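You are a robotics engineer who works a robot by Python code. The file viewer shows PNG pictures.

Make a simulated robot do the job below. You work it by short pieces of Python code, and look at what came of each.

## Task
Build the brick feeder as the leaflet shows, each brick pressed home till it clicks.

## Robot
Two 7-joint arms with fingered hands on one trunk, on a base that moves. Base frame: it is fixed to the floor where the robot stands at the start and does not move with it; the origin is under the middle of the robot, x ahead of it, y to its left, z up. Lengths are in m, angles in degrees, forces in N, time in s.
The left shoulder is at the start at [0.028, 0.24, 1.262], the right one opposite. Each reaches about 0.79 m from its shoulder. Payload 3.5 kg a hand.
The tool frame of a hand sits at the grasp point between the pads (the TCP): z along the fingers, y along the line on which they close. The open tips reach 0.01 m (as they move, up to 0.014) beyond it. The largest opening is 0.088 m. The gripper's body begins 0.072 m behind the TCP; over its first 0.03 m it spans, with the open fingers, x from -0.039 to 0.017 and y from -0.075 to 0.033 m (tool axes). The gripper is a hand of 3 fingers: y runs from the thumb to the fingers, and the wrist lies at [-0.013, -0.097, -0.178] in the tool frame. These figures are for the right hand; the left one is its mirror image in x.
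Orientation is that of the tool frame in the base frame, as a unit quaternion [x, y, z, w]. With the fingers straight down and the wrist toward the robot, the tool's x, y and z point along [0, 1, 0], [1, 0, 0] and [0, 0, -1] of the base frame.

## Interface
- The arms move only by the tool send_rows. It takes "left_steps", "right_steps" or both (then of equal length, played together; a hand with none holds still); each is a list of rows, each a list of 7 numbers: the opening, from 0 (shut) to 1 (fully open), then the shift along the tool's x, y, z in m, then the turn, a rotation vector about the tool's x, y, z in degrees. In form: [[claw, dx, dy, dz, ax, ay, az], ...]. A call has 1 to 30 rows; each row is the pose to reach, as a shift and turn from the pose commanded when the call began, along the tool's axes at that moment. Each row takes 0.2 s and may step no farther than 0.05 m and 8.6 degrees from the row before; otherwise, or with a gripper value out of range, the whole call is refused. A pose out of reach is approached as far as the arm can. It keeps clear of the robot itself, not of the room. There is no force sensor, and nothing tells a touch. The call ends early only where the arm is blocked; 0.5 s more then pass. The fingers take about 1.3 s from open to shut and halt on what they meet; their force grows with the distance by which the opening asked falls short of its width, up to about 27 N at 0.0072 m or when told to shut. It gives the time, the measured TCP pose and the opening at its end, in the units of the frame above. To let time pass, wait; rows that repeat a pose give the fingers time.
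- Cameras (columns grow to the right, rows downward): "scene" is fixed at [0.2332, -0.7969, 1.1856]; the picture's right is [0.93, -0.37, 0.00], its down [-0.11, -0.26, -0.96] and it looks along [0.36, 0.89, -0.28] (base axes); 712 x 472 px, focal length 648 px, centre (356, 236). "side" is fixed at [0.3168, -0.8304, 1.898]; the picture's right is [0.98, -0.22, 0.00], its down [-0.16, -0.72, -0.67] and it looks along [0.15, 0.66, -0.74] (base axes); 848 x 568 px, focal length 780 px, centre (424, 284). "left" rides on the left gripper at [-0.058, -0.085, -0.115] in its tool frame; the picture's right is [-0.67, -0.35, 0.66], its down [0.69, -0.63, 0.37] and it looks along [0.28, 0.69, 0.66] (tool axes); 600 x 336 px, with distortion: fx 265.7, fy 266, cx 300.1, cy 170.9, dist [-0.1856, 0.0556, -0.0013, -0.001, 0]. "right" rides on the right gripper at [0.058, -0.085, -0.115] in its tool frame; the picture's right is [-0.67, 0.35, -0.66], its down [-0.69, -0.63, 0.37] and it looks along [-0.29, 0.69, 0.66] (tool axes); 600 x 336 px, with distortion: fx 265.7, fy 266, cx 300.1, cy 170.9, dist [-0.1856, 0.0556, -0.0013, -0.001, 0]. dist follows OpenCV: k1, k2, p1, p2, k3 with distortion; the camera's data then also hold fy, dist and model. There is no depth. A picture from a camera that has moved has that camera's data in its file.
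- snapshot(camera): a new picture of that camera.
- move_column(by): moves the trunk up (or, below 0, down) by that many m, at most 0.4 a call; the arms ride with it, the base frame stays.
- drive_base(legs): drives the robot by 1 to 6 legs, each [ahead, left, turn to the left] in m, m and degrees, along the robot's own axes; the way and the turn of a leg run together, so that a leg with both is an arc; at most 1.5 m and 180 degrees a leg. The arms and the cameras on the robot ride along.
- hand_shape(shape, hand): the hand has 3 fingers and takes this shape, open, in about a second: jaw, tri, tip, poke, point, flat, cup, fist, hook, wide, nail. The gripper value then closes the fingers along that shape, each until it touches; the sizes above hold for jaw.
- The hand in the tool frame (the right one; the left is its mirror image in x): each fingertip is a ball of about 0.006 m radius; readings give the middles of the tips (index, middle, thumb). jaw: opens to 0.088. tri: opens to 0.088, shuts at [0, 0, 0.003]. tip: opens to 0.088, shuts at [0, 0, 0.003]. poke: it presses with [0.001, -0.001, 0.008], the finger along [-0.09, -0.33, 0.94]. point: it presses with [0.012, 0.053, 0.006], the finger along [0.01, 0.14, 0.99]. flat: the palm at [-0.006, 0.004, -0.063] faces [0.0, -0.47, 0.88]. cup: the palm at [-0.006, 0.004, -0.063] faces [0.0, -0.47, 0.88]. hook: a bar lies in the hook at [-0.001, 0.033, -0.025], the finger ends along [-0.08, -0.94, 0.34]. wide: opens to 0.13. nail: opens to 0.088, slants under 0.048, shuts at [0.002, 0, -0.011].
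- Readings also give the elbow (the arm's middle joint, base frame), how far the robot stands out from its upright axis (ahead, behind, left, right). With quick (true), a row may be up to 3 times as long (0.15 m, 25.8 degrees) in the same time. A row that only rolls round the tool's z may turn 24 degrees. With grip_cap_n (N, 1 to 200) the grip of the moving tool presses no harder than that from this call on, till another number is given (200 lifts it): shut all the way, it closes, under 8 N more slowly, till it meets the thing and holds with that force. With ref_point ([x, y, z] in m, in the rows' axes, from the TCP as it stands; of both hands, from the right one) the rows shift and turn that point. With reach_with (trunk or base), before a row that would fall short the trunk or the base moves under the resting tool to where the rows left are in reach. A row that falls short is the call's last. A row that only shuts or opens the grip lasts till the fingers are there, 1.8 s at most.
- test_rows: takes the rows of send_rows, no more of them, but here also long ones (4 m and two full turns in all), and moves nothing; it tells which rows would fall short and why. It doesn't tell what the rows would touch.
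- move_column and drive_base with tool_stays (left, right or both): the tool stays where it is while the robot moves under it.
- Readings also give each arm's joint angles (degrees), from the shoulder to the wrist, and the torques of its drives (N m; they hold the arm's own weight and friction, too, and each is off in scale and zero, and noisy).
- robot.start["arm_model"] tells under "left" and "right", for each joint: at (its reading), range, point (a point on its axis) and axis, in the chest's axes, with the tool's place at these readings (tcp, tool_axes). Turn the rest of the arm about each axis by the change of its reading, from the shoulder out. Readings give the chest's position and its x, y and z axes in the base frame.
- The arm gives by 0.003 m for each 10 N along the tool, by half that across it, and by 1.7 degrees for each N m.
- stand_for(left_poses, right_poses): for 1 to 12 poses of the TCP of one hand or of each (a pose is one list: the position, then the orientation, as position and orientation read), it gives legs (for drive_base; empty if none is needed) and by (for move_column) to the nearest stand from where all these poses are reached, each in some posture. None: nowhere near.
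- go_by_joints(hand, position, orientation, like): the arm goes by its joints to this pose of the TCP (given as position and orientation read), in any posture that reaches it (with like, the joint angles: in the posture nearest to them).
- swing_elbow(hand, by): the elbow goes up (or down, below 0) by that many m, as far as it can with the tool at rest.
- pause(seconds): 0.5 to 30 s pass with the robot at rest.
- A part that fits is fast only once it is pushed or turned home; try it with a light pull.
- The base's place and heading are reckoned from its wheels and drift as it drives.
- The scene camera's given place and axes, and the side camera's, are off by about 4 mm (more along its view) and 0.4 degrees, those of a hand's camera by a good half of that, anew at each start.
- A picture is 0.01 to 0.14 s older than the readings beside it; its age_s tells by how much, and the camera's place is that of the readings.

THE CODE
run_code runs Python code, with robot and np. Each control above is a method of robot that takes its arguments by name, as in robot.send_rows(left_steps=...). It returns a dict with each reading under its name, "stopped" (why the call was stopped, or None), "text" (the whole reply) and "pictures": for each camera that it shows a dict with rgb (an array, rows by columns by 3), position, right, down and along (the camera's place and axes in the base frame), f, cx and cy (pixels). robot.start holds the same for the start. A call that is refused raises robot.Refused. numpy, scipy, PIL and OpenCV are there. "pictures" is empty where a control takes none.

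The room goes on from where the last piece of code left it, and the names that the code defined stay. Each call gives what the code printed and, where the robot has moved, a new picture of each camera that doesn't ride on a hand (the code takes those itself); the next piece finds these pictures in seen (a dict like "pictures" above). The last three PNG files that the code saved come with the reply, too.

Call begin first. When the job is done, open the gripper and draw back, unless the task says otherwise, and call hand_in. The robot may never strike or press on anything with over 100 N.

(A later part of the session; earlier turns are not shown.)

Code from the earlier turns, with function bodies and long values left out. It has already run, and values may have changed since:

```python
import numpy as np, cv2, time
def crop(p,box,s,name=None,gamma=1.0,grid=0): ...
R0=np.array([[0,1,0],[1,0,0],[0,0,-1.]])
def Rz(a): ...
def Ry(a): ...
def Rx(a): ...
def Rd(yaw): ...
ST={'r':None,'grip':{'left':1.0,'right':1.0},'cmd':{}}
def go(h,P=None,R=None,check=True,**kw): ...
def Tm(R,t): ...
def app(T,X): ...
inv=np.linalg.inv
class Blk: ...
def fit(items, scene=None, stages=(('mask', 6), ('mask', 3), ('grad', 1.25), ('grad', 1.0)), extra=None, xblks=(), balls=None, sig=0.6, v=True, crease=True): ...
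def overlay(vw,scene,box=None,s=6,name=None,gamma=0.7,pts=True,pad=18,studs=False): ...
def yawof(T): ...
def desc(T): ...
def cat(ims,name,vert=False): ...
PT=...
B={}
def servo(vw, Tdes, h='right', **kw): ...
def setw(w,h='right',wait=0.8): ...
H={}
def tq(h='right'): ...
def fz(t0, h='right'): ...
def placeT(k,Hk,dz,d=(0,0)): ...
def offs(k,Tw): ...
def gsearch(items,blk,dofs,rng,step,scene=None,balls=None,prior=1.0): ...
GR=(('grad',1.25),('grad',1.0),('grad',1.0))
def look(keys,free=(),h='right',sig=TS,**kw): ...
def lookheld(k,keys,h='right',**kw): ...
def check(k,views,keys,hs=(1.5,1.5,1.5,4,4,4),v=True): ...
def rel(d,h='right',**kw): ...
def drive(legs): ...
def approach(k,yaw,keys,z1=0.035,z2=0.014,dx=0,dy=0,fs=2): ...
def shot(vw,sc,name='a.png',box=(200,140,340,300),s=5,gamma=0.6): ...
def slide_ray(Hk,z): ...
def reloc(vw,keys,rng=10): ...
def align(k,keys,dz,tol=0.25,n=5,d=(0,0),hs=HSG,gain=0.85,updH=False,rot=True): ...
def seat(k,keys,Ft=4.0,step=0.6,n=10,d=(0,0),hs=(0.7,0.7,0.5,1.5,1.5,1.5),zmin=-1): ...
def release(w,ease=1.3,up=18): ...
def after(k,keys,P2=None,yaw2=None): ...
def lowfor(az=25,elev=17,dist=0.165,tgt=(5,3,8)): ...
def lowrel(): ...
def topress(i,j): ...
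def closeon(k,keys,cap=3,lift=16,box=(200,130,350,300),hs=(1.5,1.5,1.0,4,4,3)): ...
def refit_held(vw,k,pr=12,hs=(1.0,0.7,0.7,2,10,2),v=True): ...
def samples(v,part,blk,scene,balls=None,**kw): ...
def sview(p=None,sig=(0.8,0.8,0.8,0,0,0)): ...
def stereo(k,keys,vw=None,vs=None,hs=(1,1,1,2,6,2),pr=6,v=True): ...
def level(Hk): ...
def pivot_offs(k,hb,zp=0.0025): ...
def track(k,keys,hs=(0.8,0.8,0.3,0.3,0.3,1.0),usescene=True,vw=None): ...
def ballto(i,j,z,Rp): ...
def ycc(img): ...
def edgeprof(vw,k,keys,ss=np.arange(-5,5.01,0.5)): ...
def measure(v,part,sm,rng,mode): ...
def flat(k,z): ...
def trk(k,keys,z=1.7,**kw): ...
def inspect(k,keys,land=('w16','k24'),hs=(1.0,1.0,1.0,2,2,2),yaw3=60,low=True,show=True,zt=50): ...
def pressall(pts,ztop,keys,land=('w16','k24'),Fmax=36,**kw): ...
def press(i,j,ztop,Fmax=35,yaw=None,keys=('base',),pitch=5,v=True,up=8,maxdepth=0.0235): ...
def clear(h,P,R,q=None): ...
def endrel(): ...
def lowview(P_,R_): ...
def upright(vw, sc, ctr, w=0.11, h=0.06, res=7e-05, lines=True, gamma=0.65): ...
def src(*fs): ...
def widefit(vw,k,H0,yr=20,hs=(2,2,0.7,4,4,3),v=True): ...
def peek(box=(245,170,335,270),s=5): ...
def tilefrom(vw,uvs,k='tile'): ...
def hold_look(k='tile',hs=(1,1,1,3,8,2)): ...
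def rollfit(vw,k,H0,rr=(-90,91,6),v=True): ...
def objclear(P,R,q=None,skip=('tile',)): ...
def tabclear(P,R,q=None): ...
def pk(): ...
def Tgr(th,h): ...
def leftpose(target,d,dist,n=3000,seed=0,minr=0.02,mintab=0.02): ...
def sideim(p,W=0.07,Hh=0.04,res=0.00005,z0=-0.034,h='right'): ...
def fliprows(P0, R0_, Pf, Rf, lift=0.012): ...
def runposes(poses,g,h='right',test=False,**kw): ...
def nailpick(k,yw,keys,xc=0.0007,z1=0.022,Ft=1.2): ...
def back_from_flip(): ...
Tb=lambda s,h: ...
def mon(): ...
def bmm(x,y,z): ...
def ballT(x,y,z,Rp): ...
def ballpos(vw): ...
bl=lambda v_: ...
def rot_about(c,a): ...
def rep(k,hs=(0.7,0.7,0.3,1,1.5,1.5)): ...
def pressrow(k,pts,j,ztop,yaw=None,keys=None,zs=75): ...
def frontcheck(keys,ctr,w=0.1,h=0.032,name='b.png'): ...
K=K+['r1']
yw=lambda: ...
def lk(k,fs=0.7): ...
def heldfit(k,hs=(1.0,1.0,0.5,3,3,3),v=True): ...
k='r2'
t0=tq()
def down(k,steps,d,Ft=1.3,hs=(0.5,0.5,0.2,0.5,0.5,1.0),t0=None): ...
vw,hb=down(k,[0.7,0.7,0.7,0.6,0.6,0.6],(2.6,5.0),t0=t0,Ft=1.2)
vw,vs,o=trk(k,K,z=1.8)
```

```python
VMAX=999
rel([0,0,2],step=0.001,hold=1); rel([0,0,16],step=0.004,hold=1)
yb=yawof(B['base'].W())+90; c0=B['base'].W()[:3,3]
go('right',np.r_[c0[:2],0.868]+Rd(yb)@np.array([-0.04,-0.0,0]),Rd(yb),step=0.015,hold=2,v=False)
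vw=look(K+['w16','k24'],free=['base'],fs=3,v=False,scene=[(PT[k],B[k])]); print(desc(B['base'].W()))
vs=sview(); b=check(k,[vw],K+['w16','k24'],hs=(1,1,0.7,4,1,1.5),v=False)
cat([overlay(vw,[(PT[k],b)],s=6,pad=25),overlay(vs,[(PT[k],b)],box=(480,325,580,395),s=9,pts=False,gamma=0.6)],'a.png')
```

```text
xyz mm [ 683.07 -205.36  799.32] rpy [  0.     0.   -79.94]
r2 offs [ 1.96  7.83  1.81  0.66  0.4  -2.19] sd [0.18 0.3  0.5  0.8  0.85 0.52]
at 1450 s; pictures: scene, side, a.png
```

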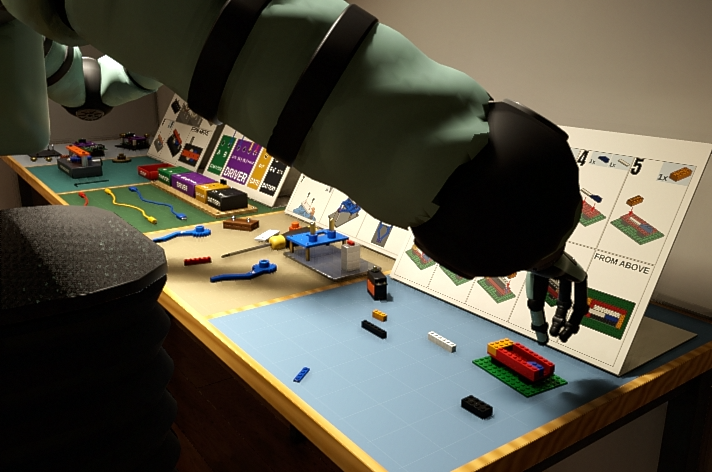

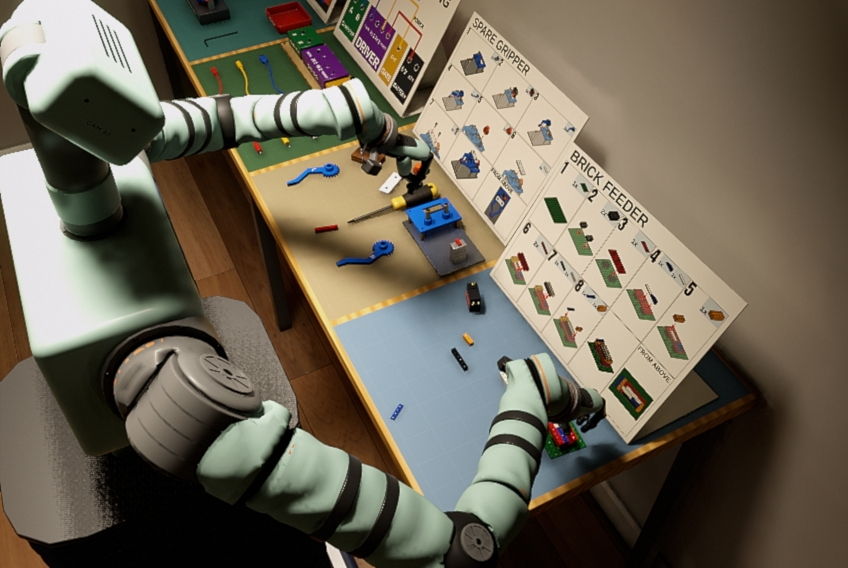

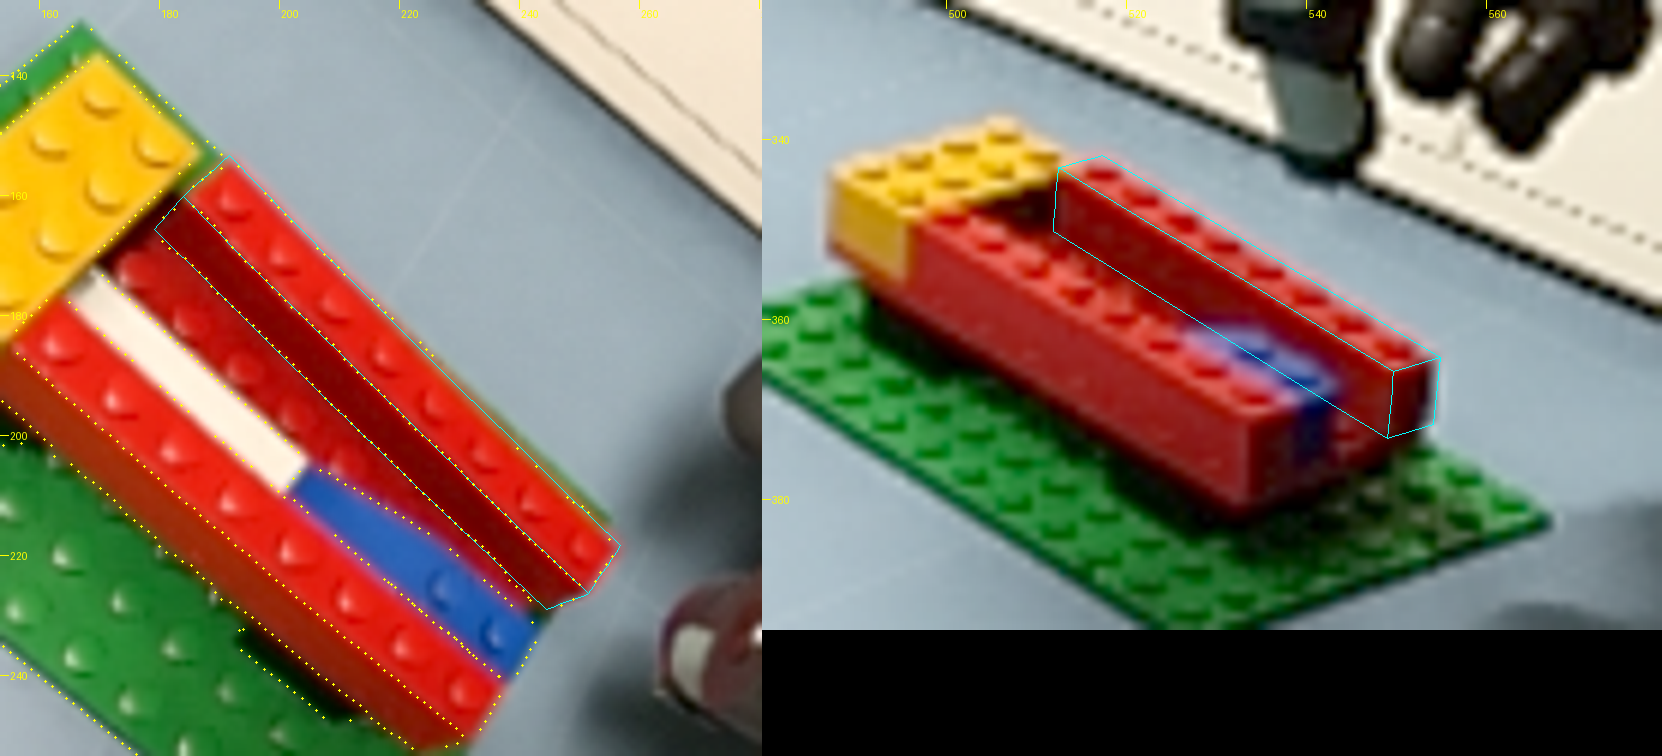

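```python
B[k]=Blk(b.T(),parent=B['base'])
topress(6.5,4)
def Rpk(yaw,pitch=5): return Rz(yaw)@Ry(-pitch)@R0
yb=yawof(B['base'].W())+90
Rp=Rpk(yb+90); print(np.round(Rp,2), np.round(Rp@np.array([-0.09,-0.33,0.94]),2))
Td=ballT(10,26,22,Rp); print(clear('right',Td[:3,3],Rp),tabclear(Td[:3,3],Rp))
go('right',Td[:3,3]+[0,0,0.05],Rp,v=False); print(ST['r']['right_joint angles'],ST['r']['right_elbow'],clear('right',Td[:3,3],Rp,ST['r']['right_joint angles']))
go('right',Td[:3,3]+[0,0,0.016],Rp,step=0.012,hold=2,v=False)
vw,vs,o=trk(k,K,z=1.8); print(np.round(o,2),np.round(ballpos(vw),1),ST['r']['right_fingertips'])
cat([shot(vw,[(PT[k],B[k])],None,box=(190,150,350,310)),overlay(vs,[(PT[k],B[k])],box=(480,300,590,395),s=8,pts=False,gamma=0.6)],'a.png')
```

```text
[[-0.98 -0.17 -0.02]
 [-0.17  0.98  0.09]
 [ 0.    0.09 -1.  ]] [ 0.13 -0.23 -0.97]
[ 0.0092  0.0428 -0.016 ] [0.067 0.098 0.14  0.112]
[58.6, 30.6, -48.9, 31.4, 132.2, -82.9, -67.7] [0.4794, -0.4014, 1.1342] [ 0.0092  0.0428 -0.016 ]
Traceback (most recent call last):
  File "code190", line 8, in <module>
    go('right',Td[:3,3]+[0,0,0.016],Rp,step=0.012,hold=2,v=False)
    ~~^^^^^^^^^^^^^^^^^^^^^^^^^^^^^^^^^^^^^^^^^^^^^^^^^^^^^^^^^^^
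  File "code8", line 11, in go
    raise RuntimeError('unreachable: '+t)
RuntimeError: unreachable: right hand would fall short: row 1 (row 1: the arm is stretched; short by 0.01 m and 0.0 degrees; the last pose is in reach with the trunk moved by -0.1 m; with reach_with the robot looks for a place from which the rows are in reach)
right fingertips at the last pose, as now bent (base frame): [[0.71, -0.212, 0.838], [0.72, -0.217, 0.879], [0.708, -0.217, 0.873]]
at 1457 s; pictures: scene, side
```

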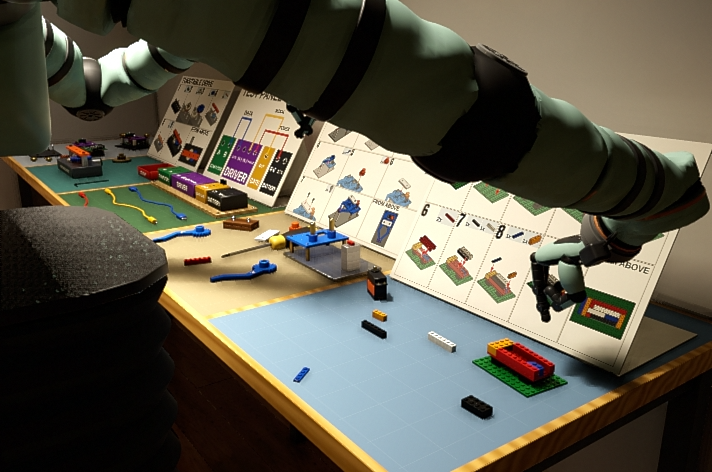

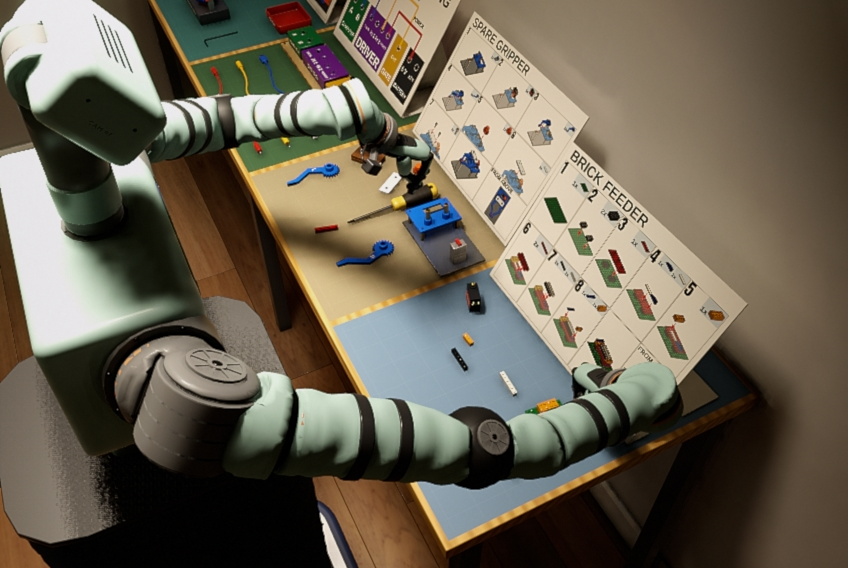

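```python
Rp=Rpk(yb)
Td=ballT(10,26,22,Rp); print(clear('right',Td[:3,3],Rp),tabclear(Td[:3,3],Rp))
go('right',Td[:3,3]+[0,0,0.05],Rp,v=False); print(ST['r']['right_joint angles'],ST['r']['right_elbow'],clear('right',Td[:3,3],Rp,ST['r']['right_joint angles']))
go('right',Td[:3,3]+[0,0,0.016],Rp,step=0.012,hold=2,v=False)
vw,vs,o=trk(k,K,z=1.8); print(np.round(o,2),np.round(ballpos(vw),1),ST['r']['right_fingertips'])
def show2(vw,vs,k,box=(200,150,350,300)):
    cat([shot(vw,[(PT[k],B[k])],None,box=box),overlay(vs,[(PT[k],B[k])],box=(470,305,580,395),s=8,pts=False,gamma=0.6)],'a.png')
show2(vw,vs,k)
```

```text
[ 0.0092  0.0342 -0.016 ] [0.067 0.098 0.14  0.112]
[44.4, 41.2, -55.3, 85.0, 39.2, -68.9, 84.0] [0.4421, -0.4798, 1.1004] [ 0.0092  0.0342 -0.016 ]
[ 2.01  7.79  1.79  0.   -0.   -2.38] [12.6 24.2 37.9] [[0.0017, 0.0007, 0.0023], [-0.0078, -0.0018, -0.0399], [0.0051, -0.0024, -0.0339]]
at 1462 s; pictures: scene, side, a.png
```

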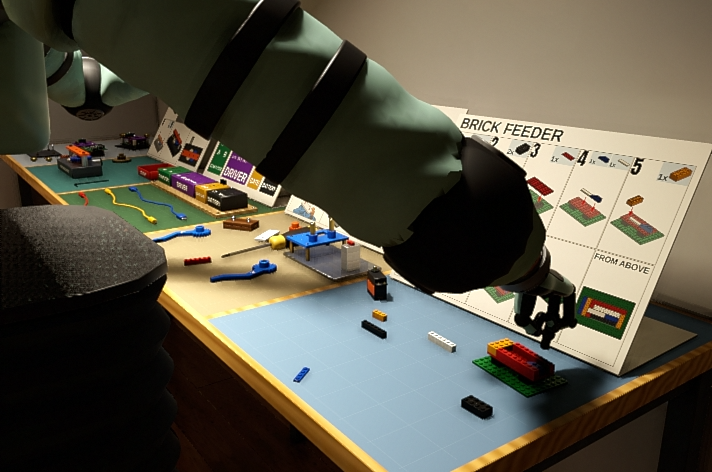

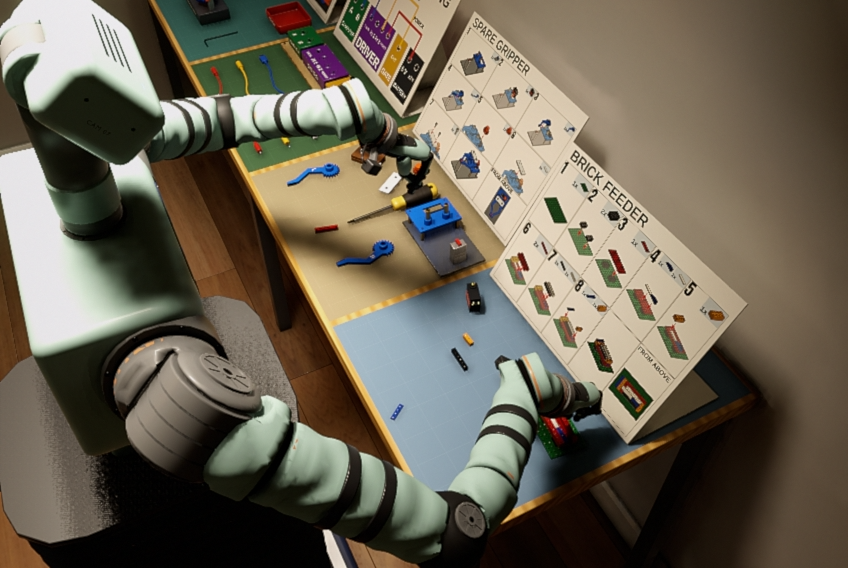

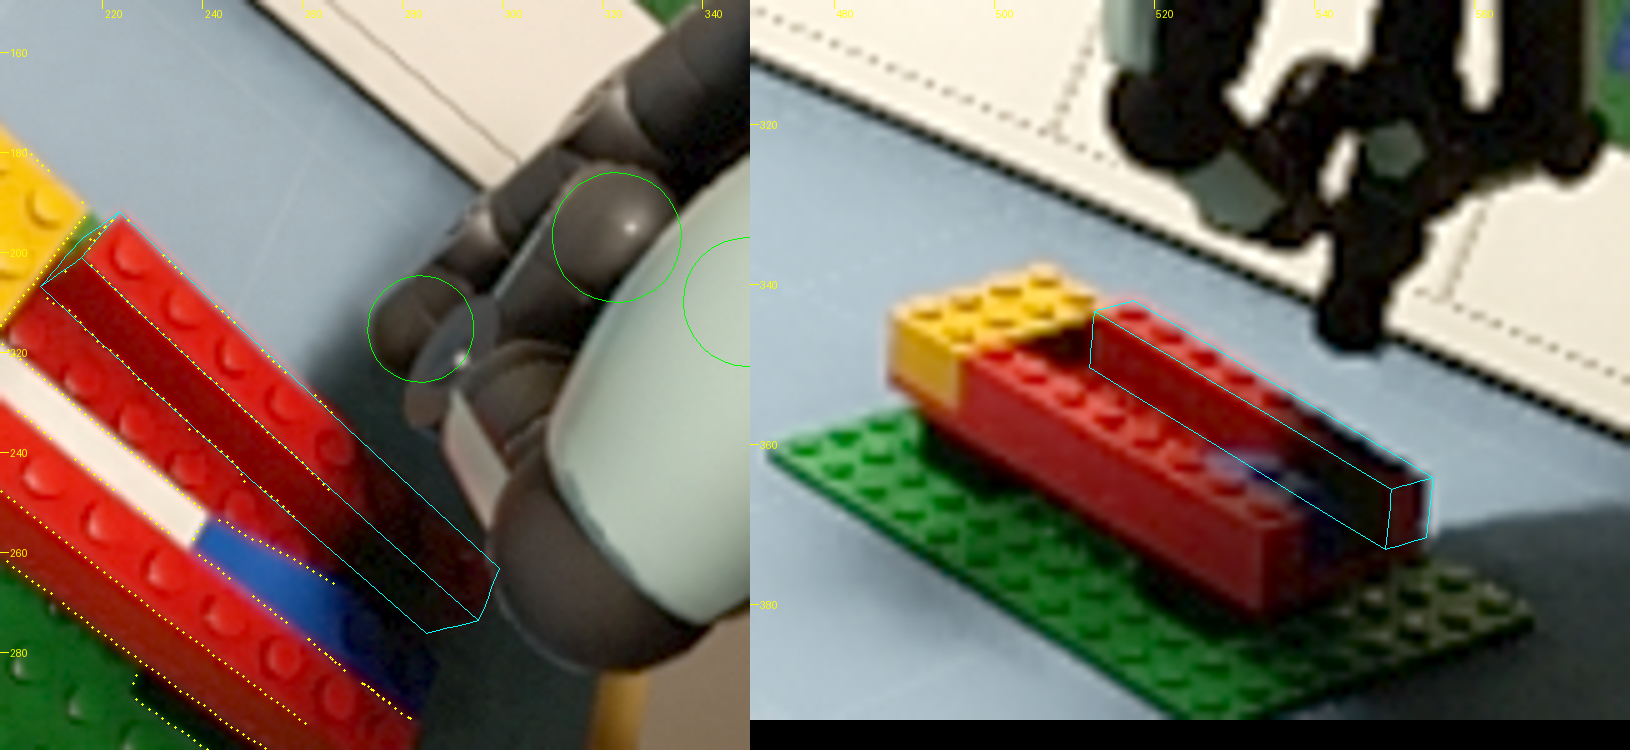

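```python
def toball(vw,x,y,z,step=0.002,hold=2,gain=1.0):
    d=(np.array([x,y,z])-ballpos(vw))*gain; rel(B['base'].W()[:3,:3]@d,step=step,hold=hold)
def tb(k,z=1.8,usescene=False,v=True):
    vw,vs,o=trk(k,K,z=z,usescene=usescene)
    if v: print(' brick',np.round(o[[0,1,5]],2),'ball',np.round(ballpos(vw),1),'corr',np.round(vw.tool.x[:3],1))
    return vw,vs,o
toball(vw,8,26,30,step=0.003); vw,vs,o=tb(k)
toball(vw,8,25.2,22.5,step=0.003); vw,vs,o=tb(k)
for y_ in (23.5,22.3,21.2,20.2):
    toball(vw,8,y_,22.6,step=0.0006); vw,vs,o=tb(k)
vs=sview(); show2(vw,vs,k)
```

```text
brick [ 2.15  7.83 -2.27] ball [ 6.7 26.7 30.2] corr [-0.1 -0.8  0. ]
 brick [ 2.25  7.73 -2.47] ball [ 8.3 25.4 22.7] corr [-1.1  0.2  0.7]
 brick [ 2.2   7.78 -2.4 ] ball [ 7.6 22.4 23.2] corr [-0.4  1.2 -0.7]
 brick [ 2.17  7.81 -2.3 ] ball [ 7.7 22.5 23. ] corr [-0.3  1.1 -0.8]
 brick [ 2.17  7.79 -2.27] ball [ 8.1 21.7 21.8] corr [-0.1  1.2 -0.3]
 brick [ 2.16  7.83 -2.22] ball [ 8.  20.  22.8] corr [ 0.1 -0.9 -0.1]
at 1468 s; pictures: scene, side, a.png
```

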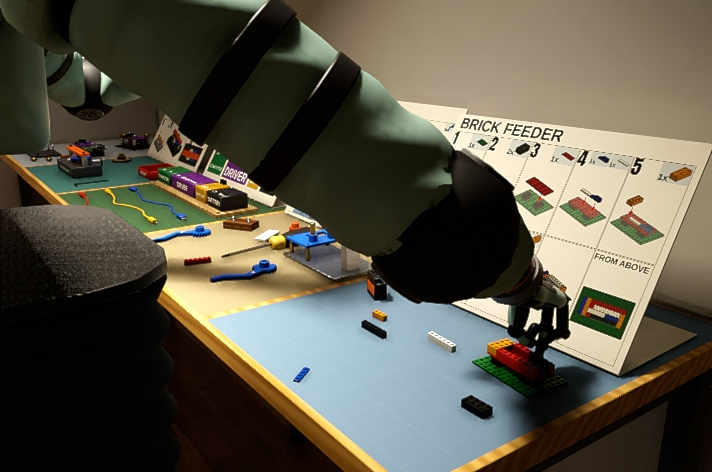

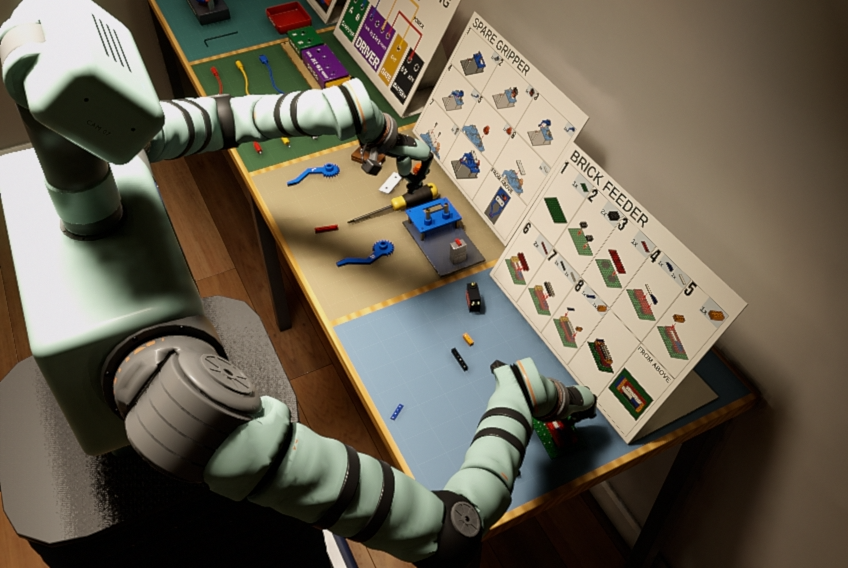

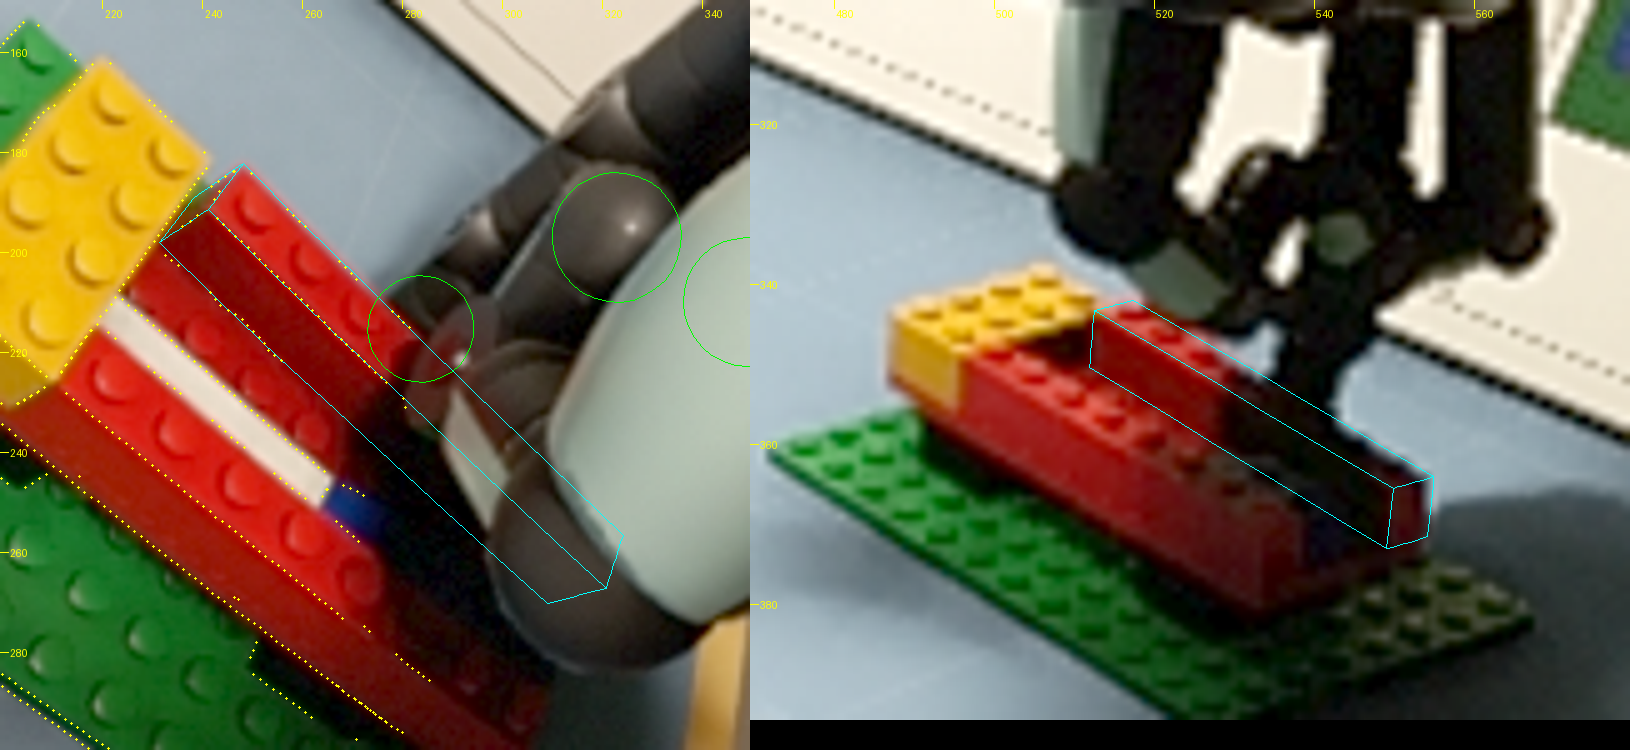

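```python
t0=tq()
for y_,z_ in ((19.2,23.2),(18.2,23.4),(17.2,23.8)):
    toball(vw,8,y_,z_,step=0.0005); vw,vs,o=tb(k); print('   F',round(fz(t0),1))
vs=sview(); show2(vw,vs,k)
```

```text
brick [ 2.25  7.37 -1.87] ball [ 8.2 19.5 23.2] corr [ 0.  -0.9 -0.2]
   F -0.2
 brick [ 2.23  8.62 -1.52] ball [ 8.  17.6 23.1] corr [0.2 0.5 0.2]
   F -0.6
 brick [ 2.18  8.81 -1.08] ball [ 8.5 17.  23.6] corr [0.1 0.4 0.4]
   F -0.1
at 1471 s; pictures: scene, side, a.png
```

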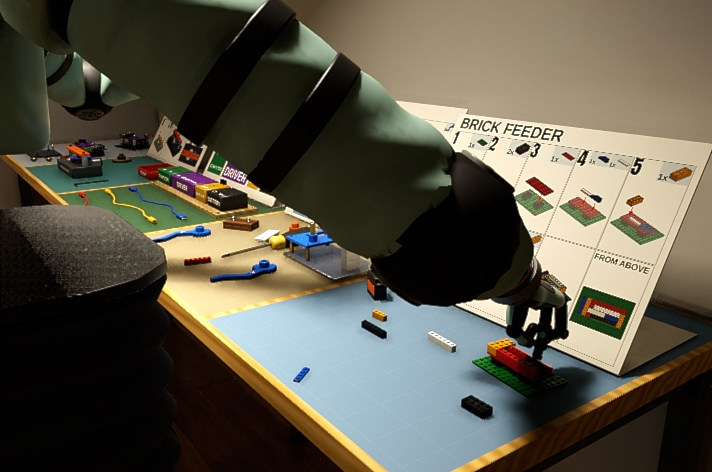

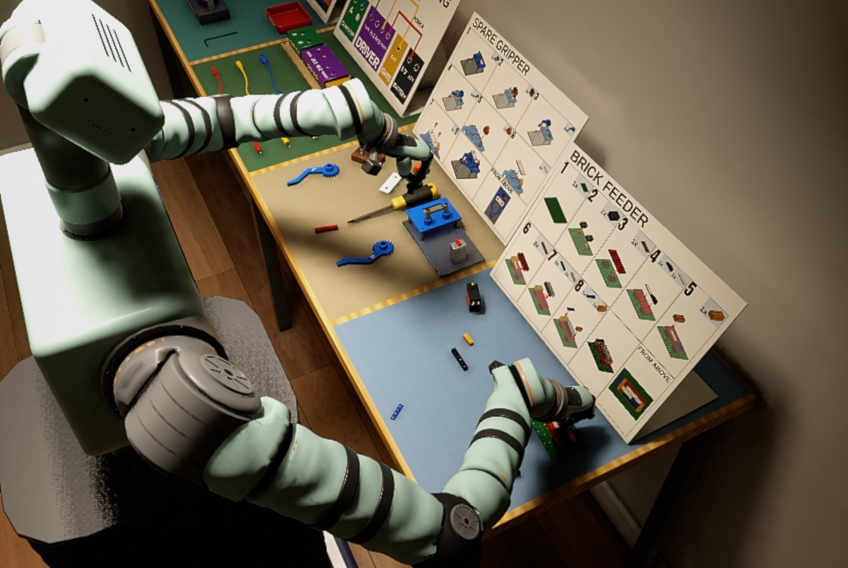

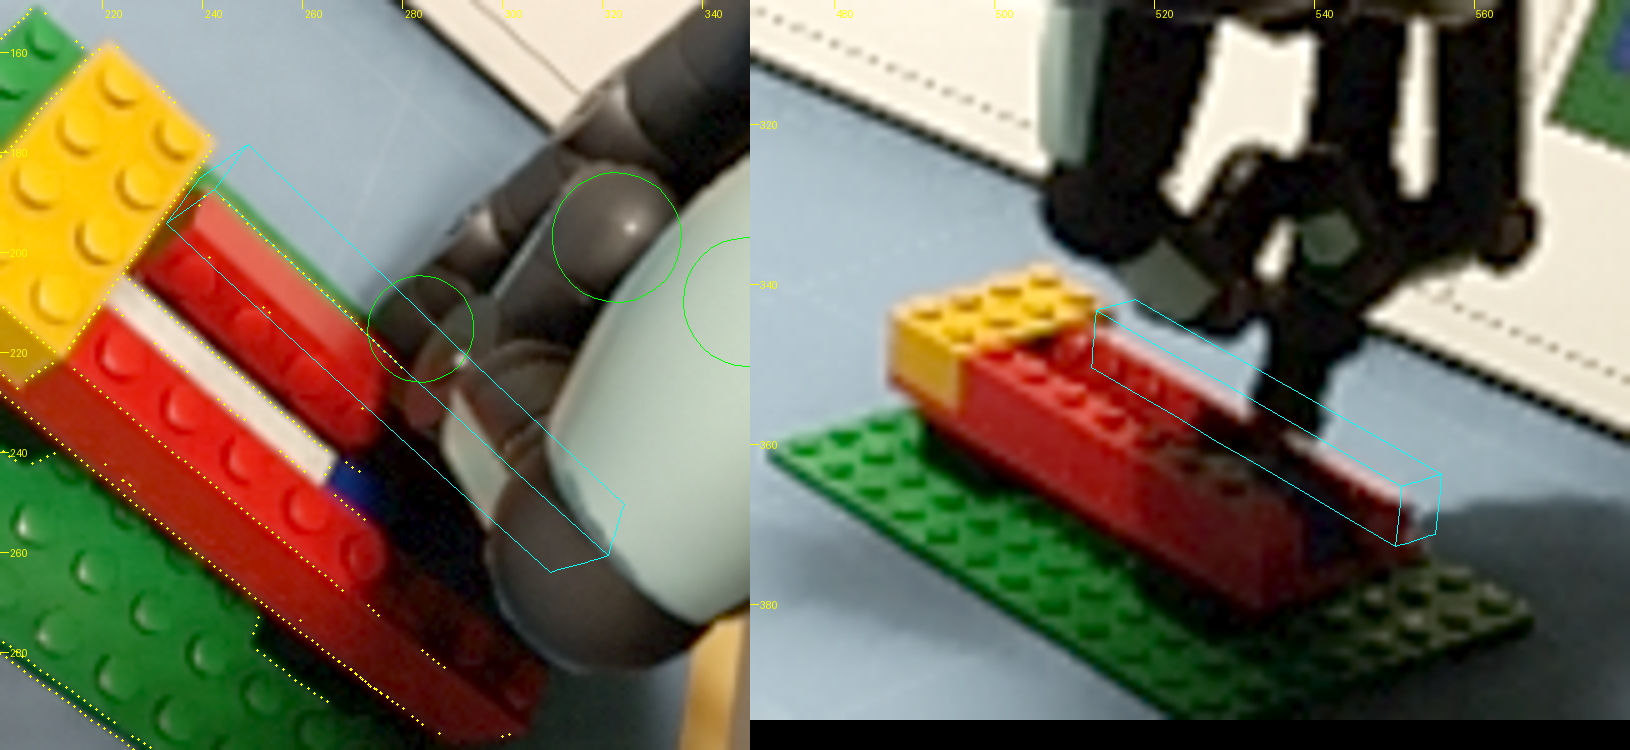

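```python
rel(B['base'].W()[:3,:3]@np.array([0,4,0.5]),step=0.001,hold=1); rel([0,0,20],step=0.005,hold=1)
yb=yawof(B['base'].W())+90; c0=B['base'].W()[:3,3]
go('right',np.r_[c0[:2],0.868]+Rd(yb)@np.array([-0.045,0.0,0]),Rd(yb),step=0.015,hold=2,v=False)
va=look(K+['w16','k24'],free=['base'],fs=2,v=False); print(desc(B['base'].W()))
go('right',np.r_[c0[:2],0.868]+Rd(yb+60)@np.array([-0.025,-0.035,0]),Rd(yb+60),hold=2,v=False)
vb=look(K+['w16','k24'],v=False)
vs=sview()
cat([overlay(va,[(PT['rp'],B['rp'])],s=6,pad=15,pts=False),overlay(vb,[(PT['rp'],B['rp'])],s=6,pad=15,pts=False)],'a.png')
crop(vs.p,(480,325,580,395),12,'b.png',gamma=0.6)
```

```text
xyz mm [ 683.18 -205.31  799.32] rpy [  0.     0.   -79.86]
at 1477 s; pictures: scene, side, a.png, b.png
```

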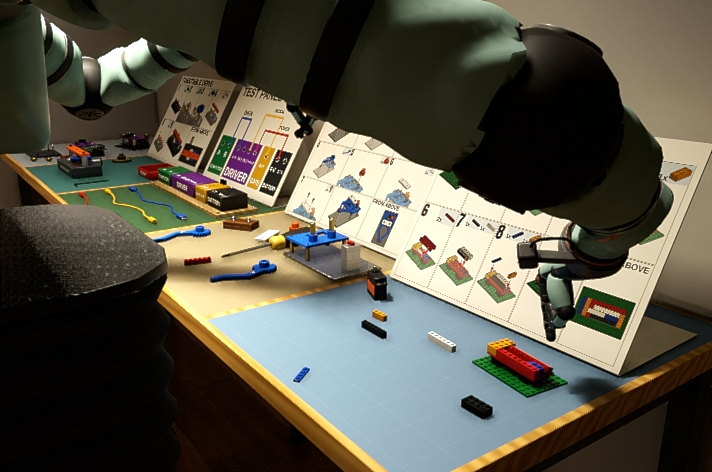

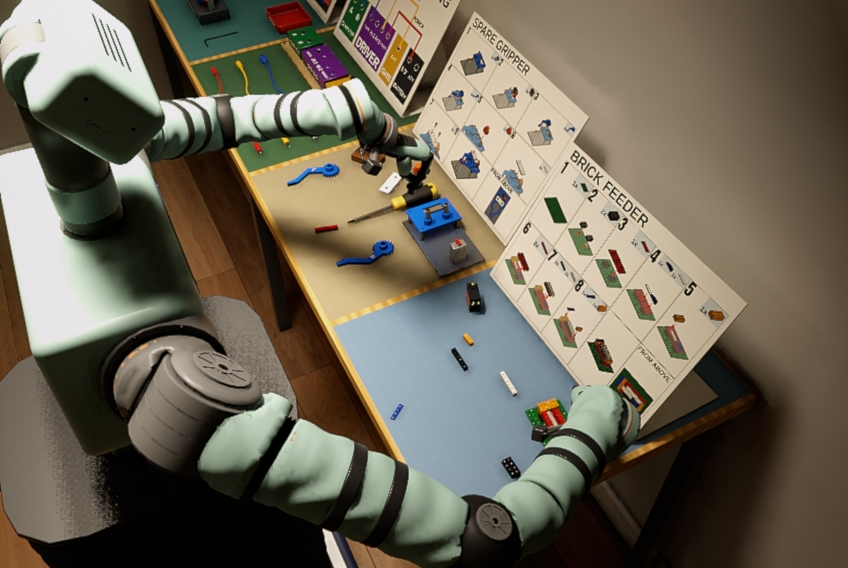

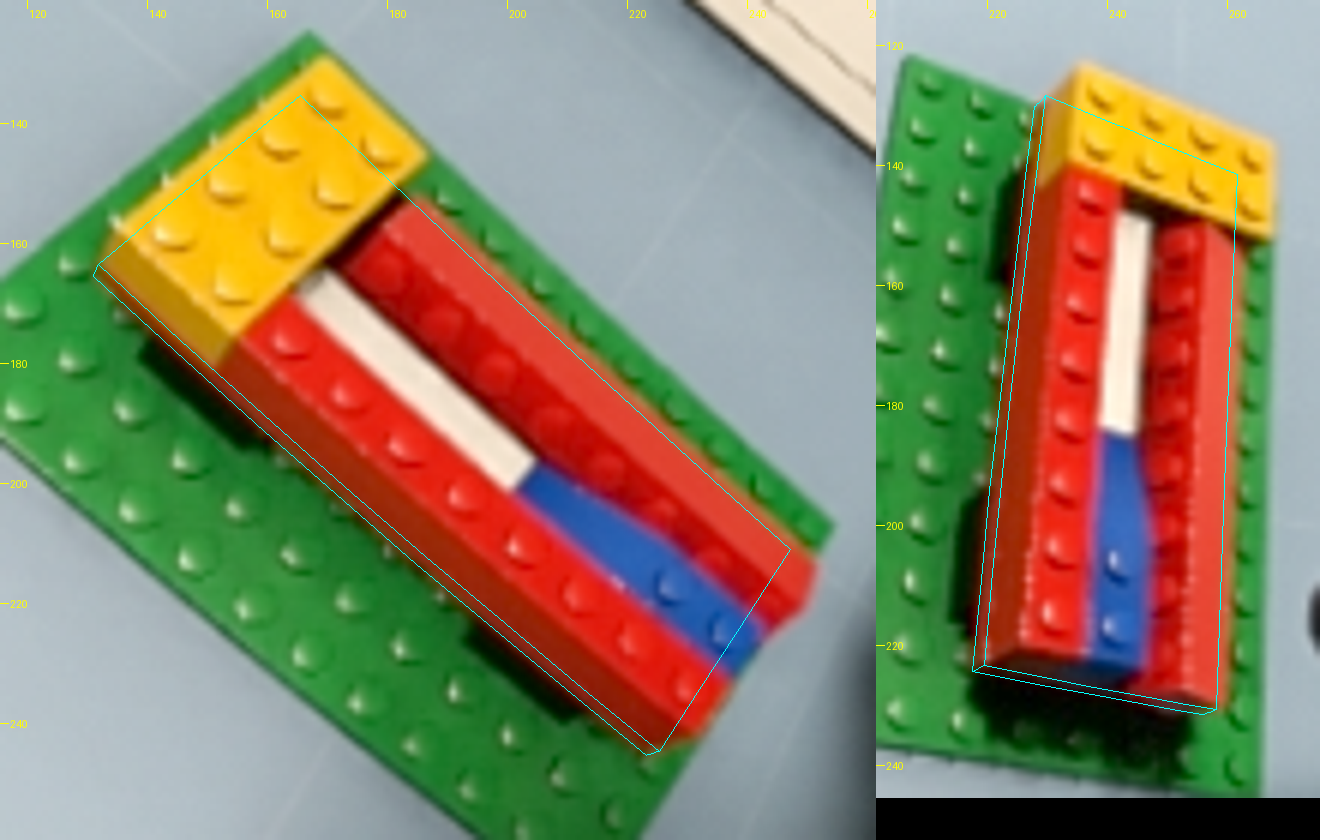

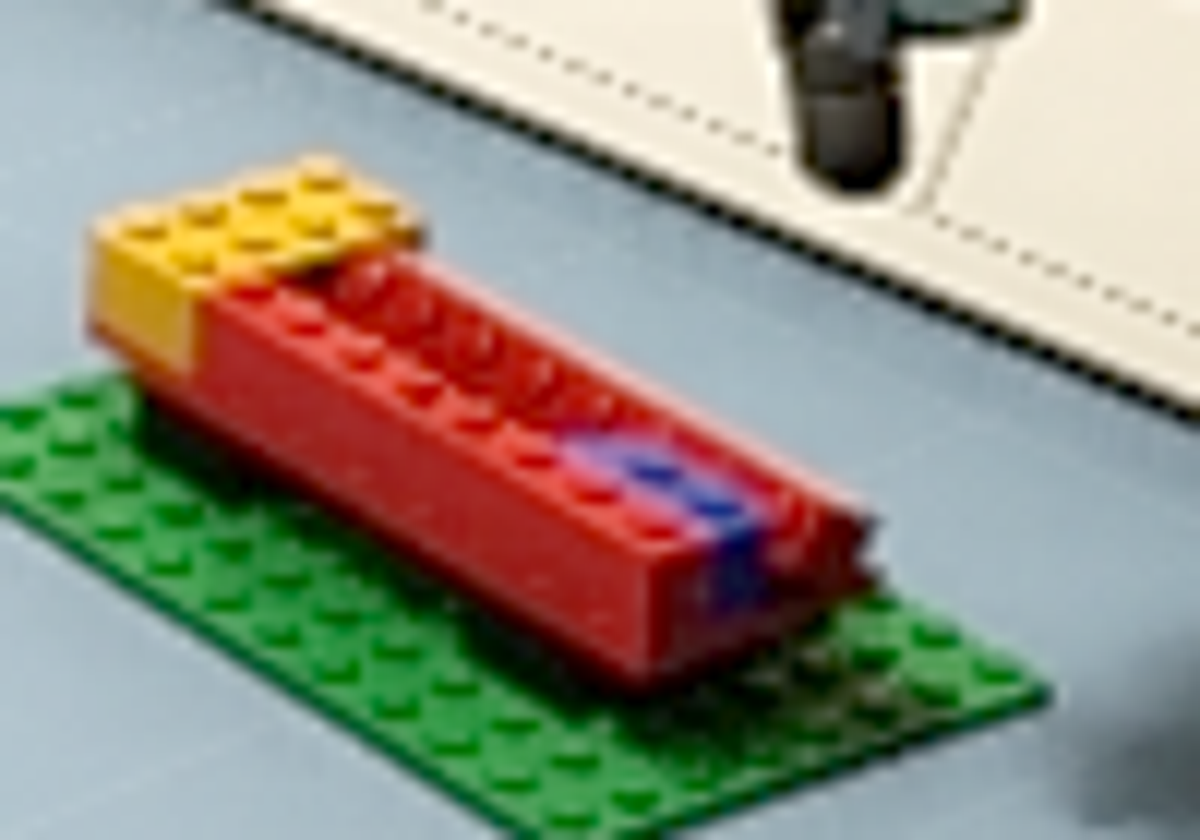

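```python
res=[]
for a in range(30,85,5):
    # lower near edge in the groove at y=8, z=16.3
    Ra=Rx(a); T=Tm(Ra,np.array([0.010,0.0083,0.0163])+Ra@np.array([0,0.004,0]))
    b=Blk(T,(1.5,1.5,1.5,4,2,2),parent=B['base']); it=[(va,PT[k],b),(vb,PT[k],b)]
    s=gsearch(it,b,[0,1,2],[1.5,2,1.5],[.5,.25,.25],scene=[(PT[j],B[j]) for j in K],prior=0.3)
    res.append((s,a,b.T())); print(a,round(s,2),np.round(b.x,2))
s,a,T=max(res,key=lambda x:x[0]); b=Blk(T,(1,1,1,4,2,2),parent=B['base'])
fit([(v_,PT[j],B[j]) for v_ in (va,vb) for j in K]+[(va,PT[k],b),(vb,PT[k],b)],stages=GR,v=False); print(desc(b.T()),np.round(b.sd,2))
cat([overlay(va,[(PT[k],b)],s=6,pad=15),overlay(vb,[(PT[k],b)],s=6,pad=15),overlay(vs,[(PT[k],b)],s=9,pad=8,pts=False)],'a.png')
print(np.round(app(b.T(),PT[k].V)*1000,1))
```

```text
30 0.76 [-1.5  -1.5   1.25  0.    0.    0.  ]
35 0.8 [-1.5 -1.5  1.5  0.   0.   0. ]
40 0.79 [-1.5  -0.75  1.    0.    0.    0.  ]
45 0.66 [-1.5  -0.75  1.5   0.    0.    0.  ]
50 0.73 [-0.5 -2.  -1.   0.   0.   0. ]
55 0.86 [-1.5  -2.    1.25  0.    0.    0.  ]
60 0.99 [-1.5  -1.25  1.5   0.    0.    0.  ]
65 1.02 [-1.5   0.25  1.    0.    0.    0.  ]
70 0.97 [-0.5  2.   0.   0.   0.   0. ]
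75 0.85 [0.   1.25 1.25 0.   0.   0.  ]
80 0.83 [-0.5   1.75  1.5   0.    0.    0.  ]
xyz mm [ 7.87 10.71 20.61] rpy [65.23 -0.34 -0.21] [0.24 0.41 0.63 0.55 1.14 0.71]
[[-24.    9.2  16.9]
 [ 39.8   9.   17.3]
 [ 39.7   0.2  21.3]
 [-24.1   0.5  20.9]
 [-24.   12.5  24. ]
 [ 39.8  12.2  24.3]
 [ 39.7   3.5  28.4]
 [-24.1   3.7  28. ]]
at 1477 s; pictures: a.png
```

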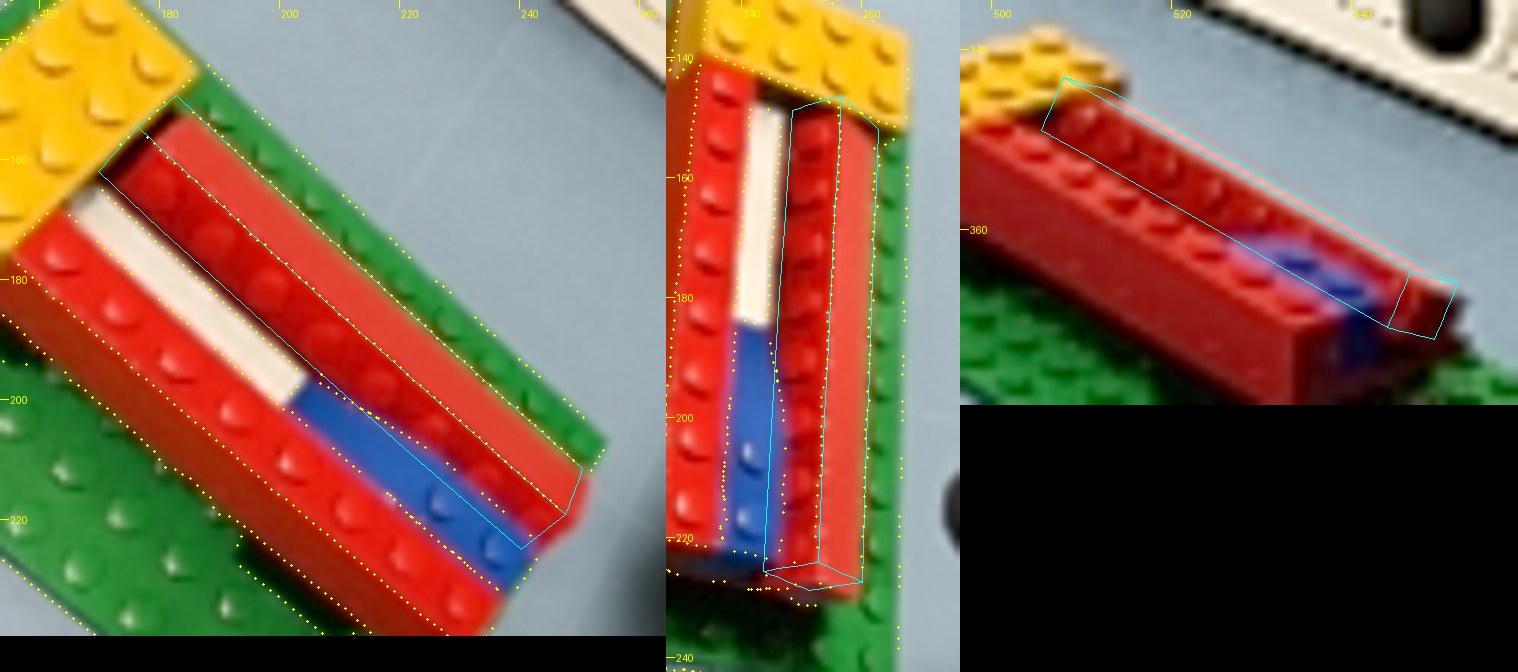

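```python
T=b.T(); T[:3,3]+=[0.0023,0,-0.0008]; b=Blk(T,(0.4,1,1,4,0.3,1),parent=B['base'])
it=[(va,PT[k],b),(vb,PT[k],b)]; gsearch(it,b,[1,2,3],[1.5,1.5,6],[.25,.25,1.5],scene=[(PT[j],B[j]) for j in K],prior=0.3)
fit([(v_,PT[j],B[j]) for v_ in (va,vb) for j in K]+it,stages=GR,v=False); print(desc(b.T()),np.round(b.sd,2))
V_=app(b.T(),PT[k].V)*1000; print(np.round(V_,1)); B[k]=Blk(b.T(),parent=B['base'])
cat([overlay(va,[(PT[k],b)],s=6,pad=15),overlay(vb,[(PT[k],b)],s=6,pad=15),overlay(vs,[(PT[k],b)],s=9,pad=8,pts=False)],'b.png')
Cc=(V_[6]+V_[7])/2; print(Cc)
Rp=Rpk(yb); Td=ballT(Cc[0],Cc[1]-1.2,Cc[2]+6+8,Rp)
go('right',Td[:3,3]+[0,0,0.02],Rp,v=False); go('right',Td[:3,3],Rp,step=0.008,hold=2,v=False)
vw=look(K,v=False,scene=[(PT[k],B[k])]); toball(vw,Cc[0],Cc[1]-1.2,Cc[2]+6+3)
vw=look(K,v=False,scene=[(PT[k],B[k])]); print(np.round(ballpos(vw),1)); vs=sview(); show2(vw,vs,k)
```

```text
xyz mm [10.05 11.26 19.73] rpy [65.41 -0.35 -0.28] [0.12 0.21 0.32 0.53 0.27 0.22]
[[-21.8   9.8  16. ]
 [ 42.    9.5  16.4]
 [ 41.9   0.8  20.4]
 [-21.9   1.1  20. ]
 [-21.9  13.   23.1]
 [ 41.9  12.7  23.5]
 [ 41.9   4.   27.5]
 [-21.9   4.3  27.1]]
[ 9.9713  4.1529 27.2727]
[ 9.   3.7 36. ]
at 1482 s; pictures: scene, side, b.png, a.png
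```

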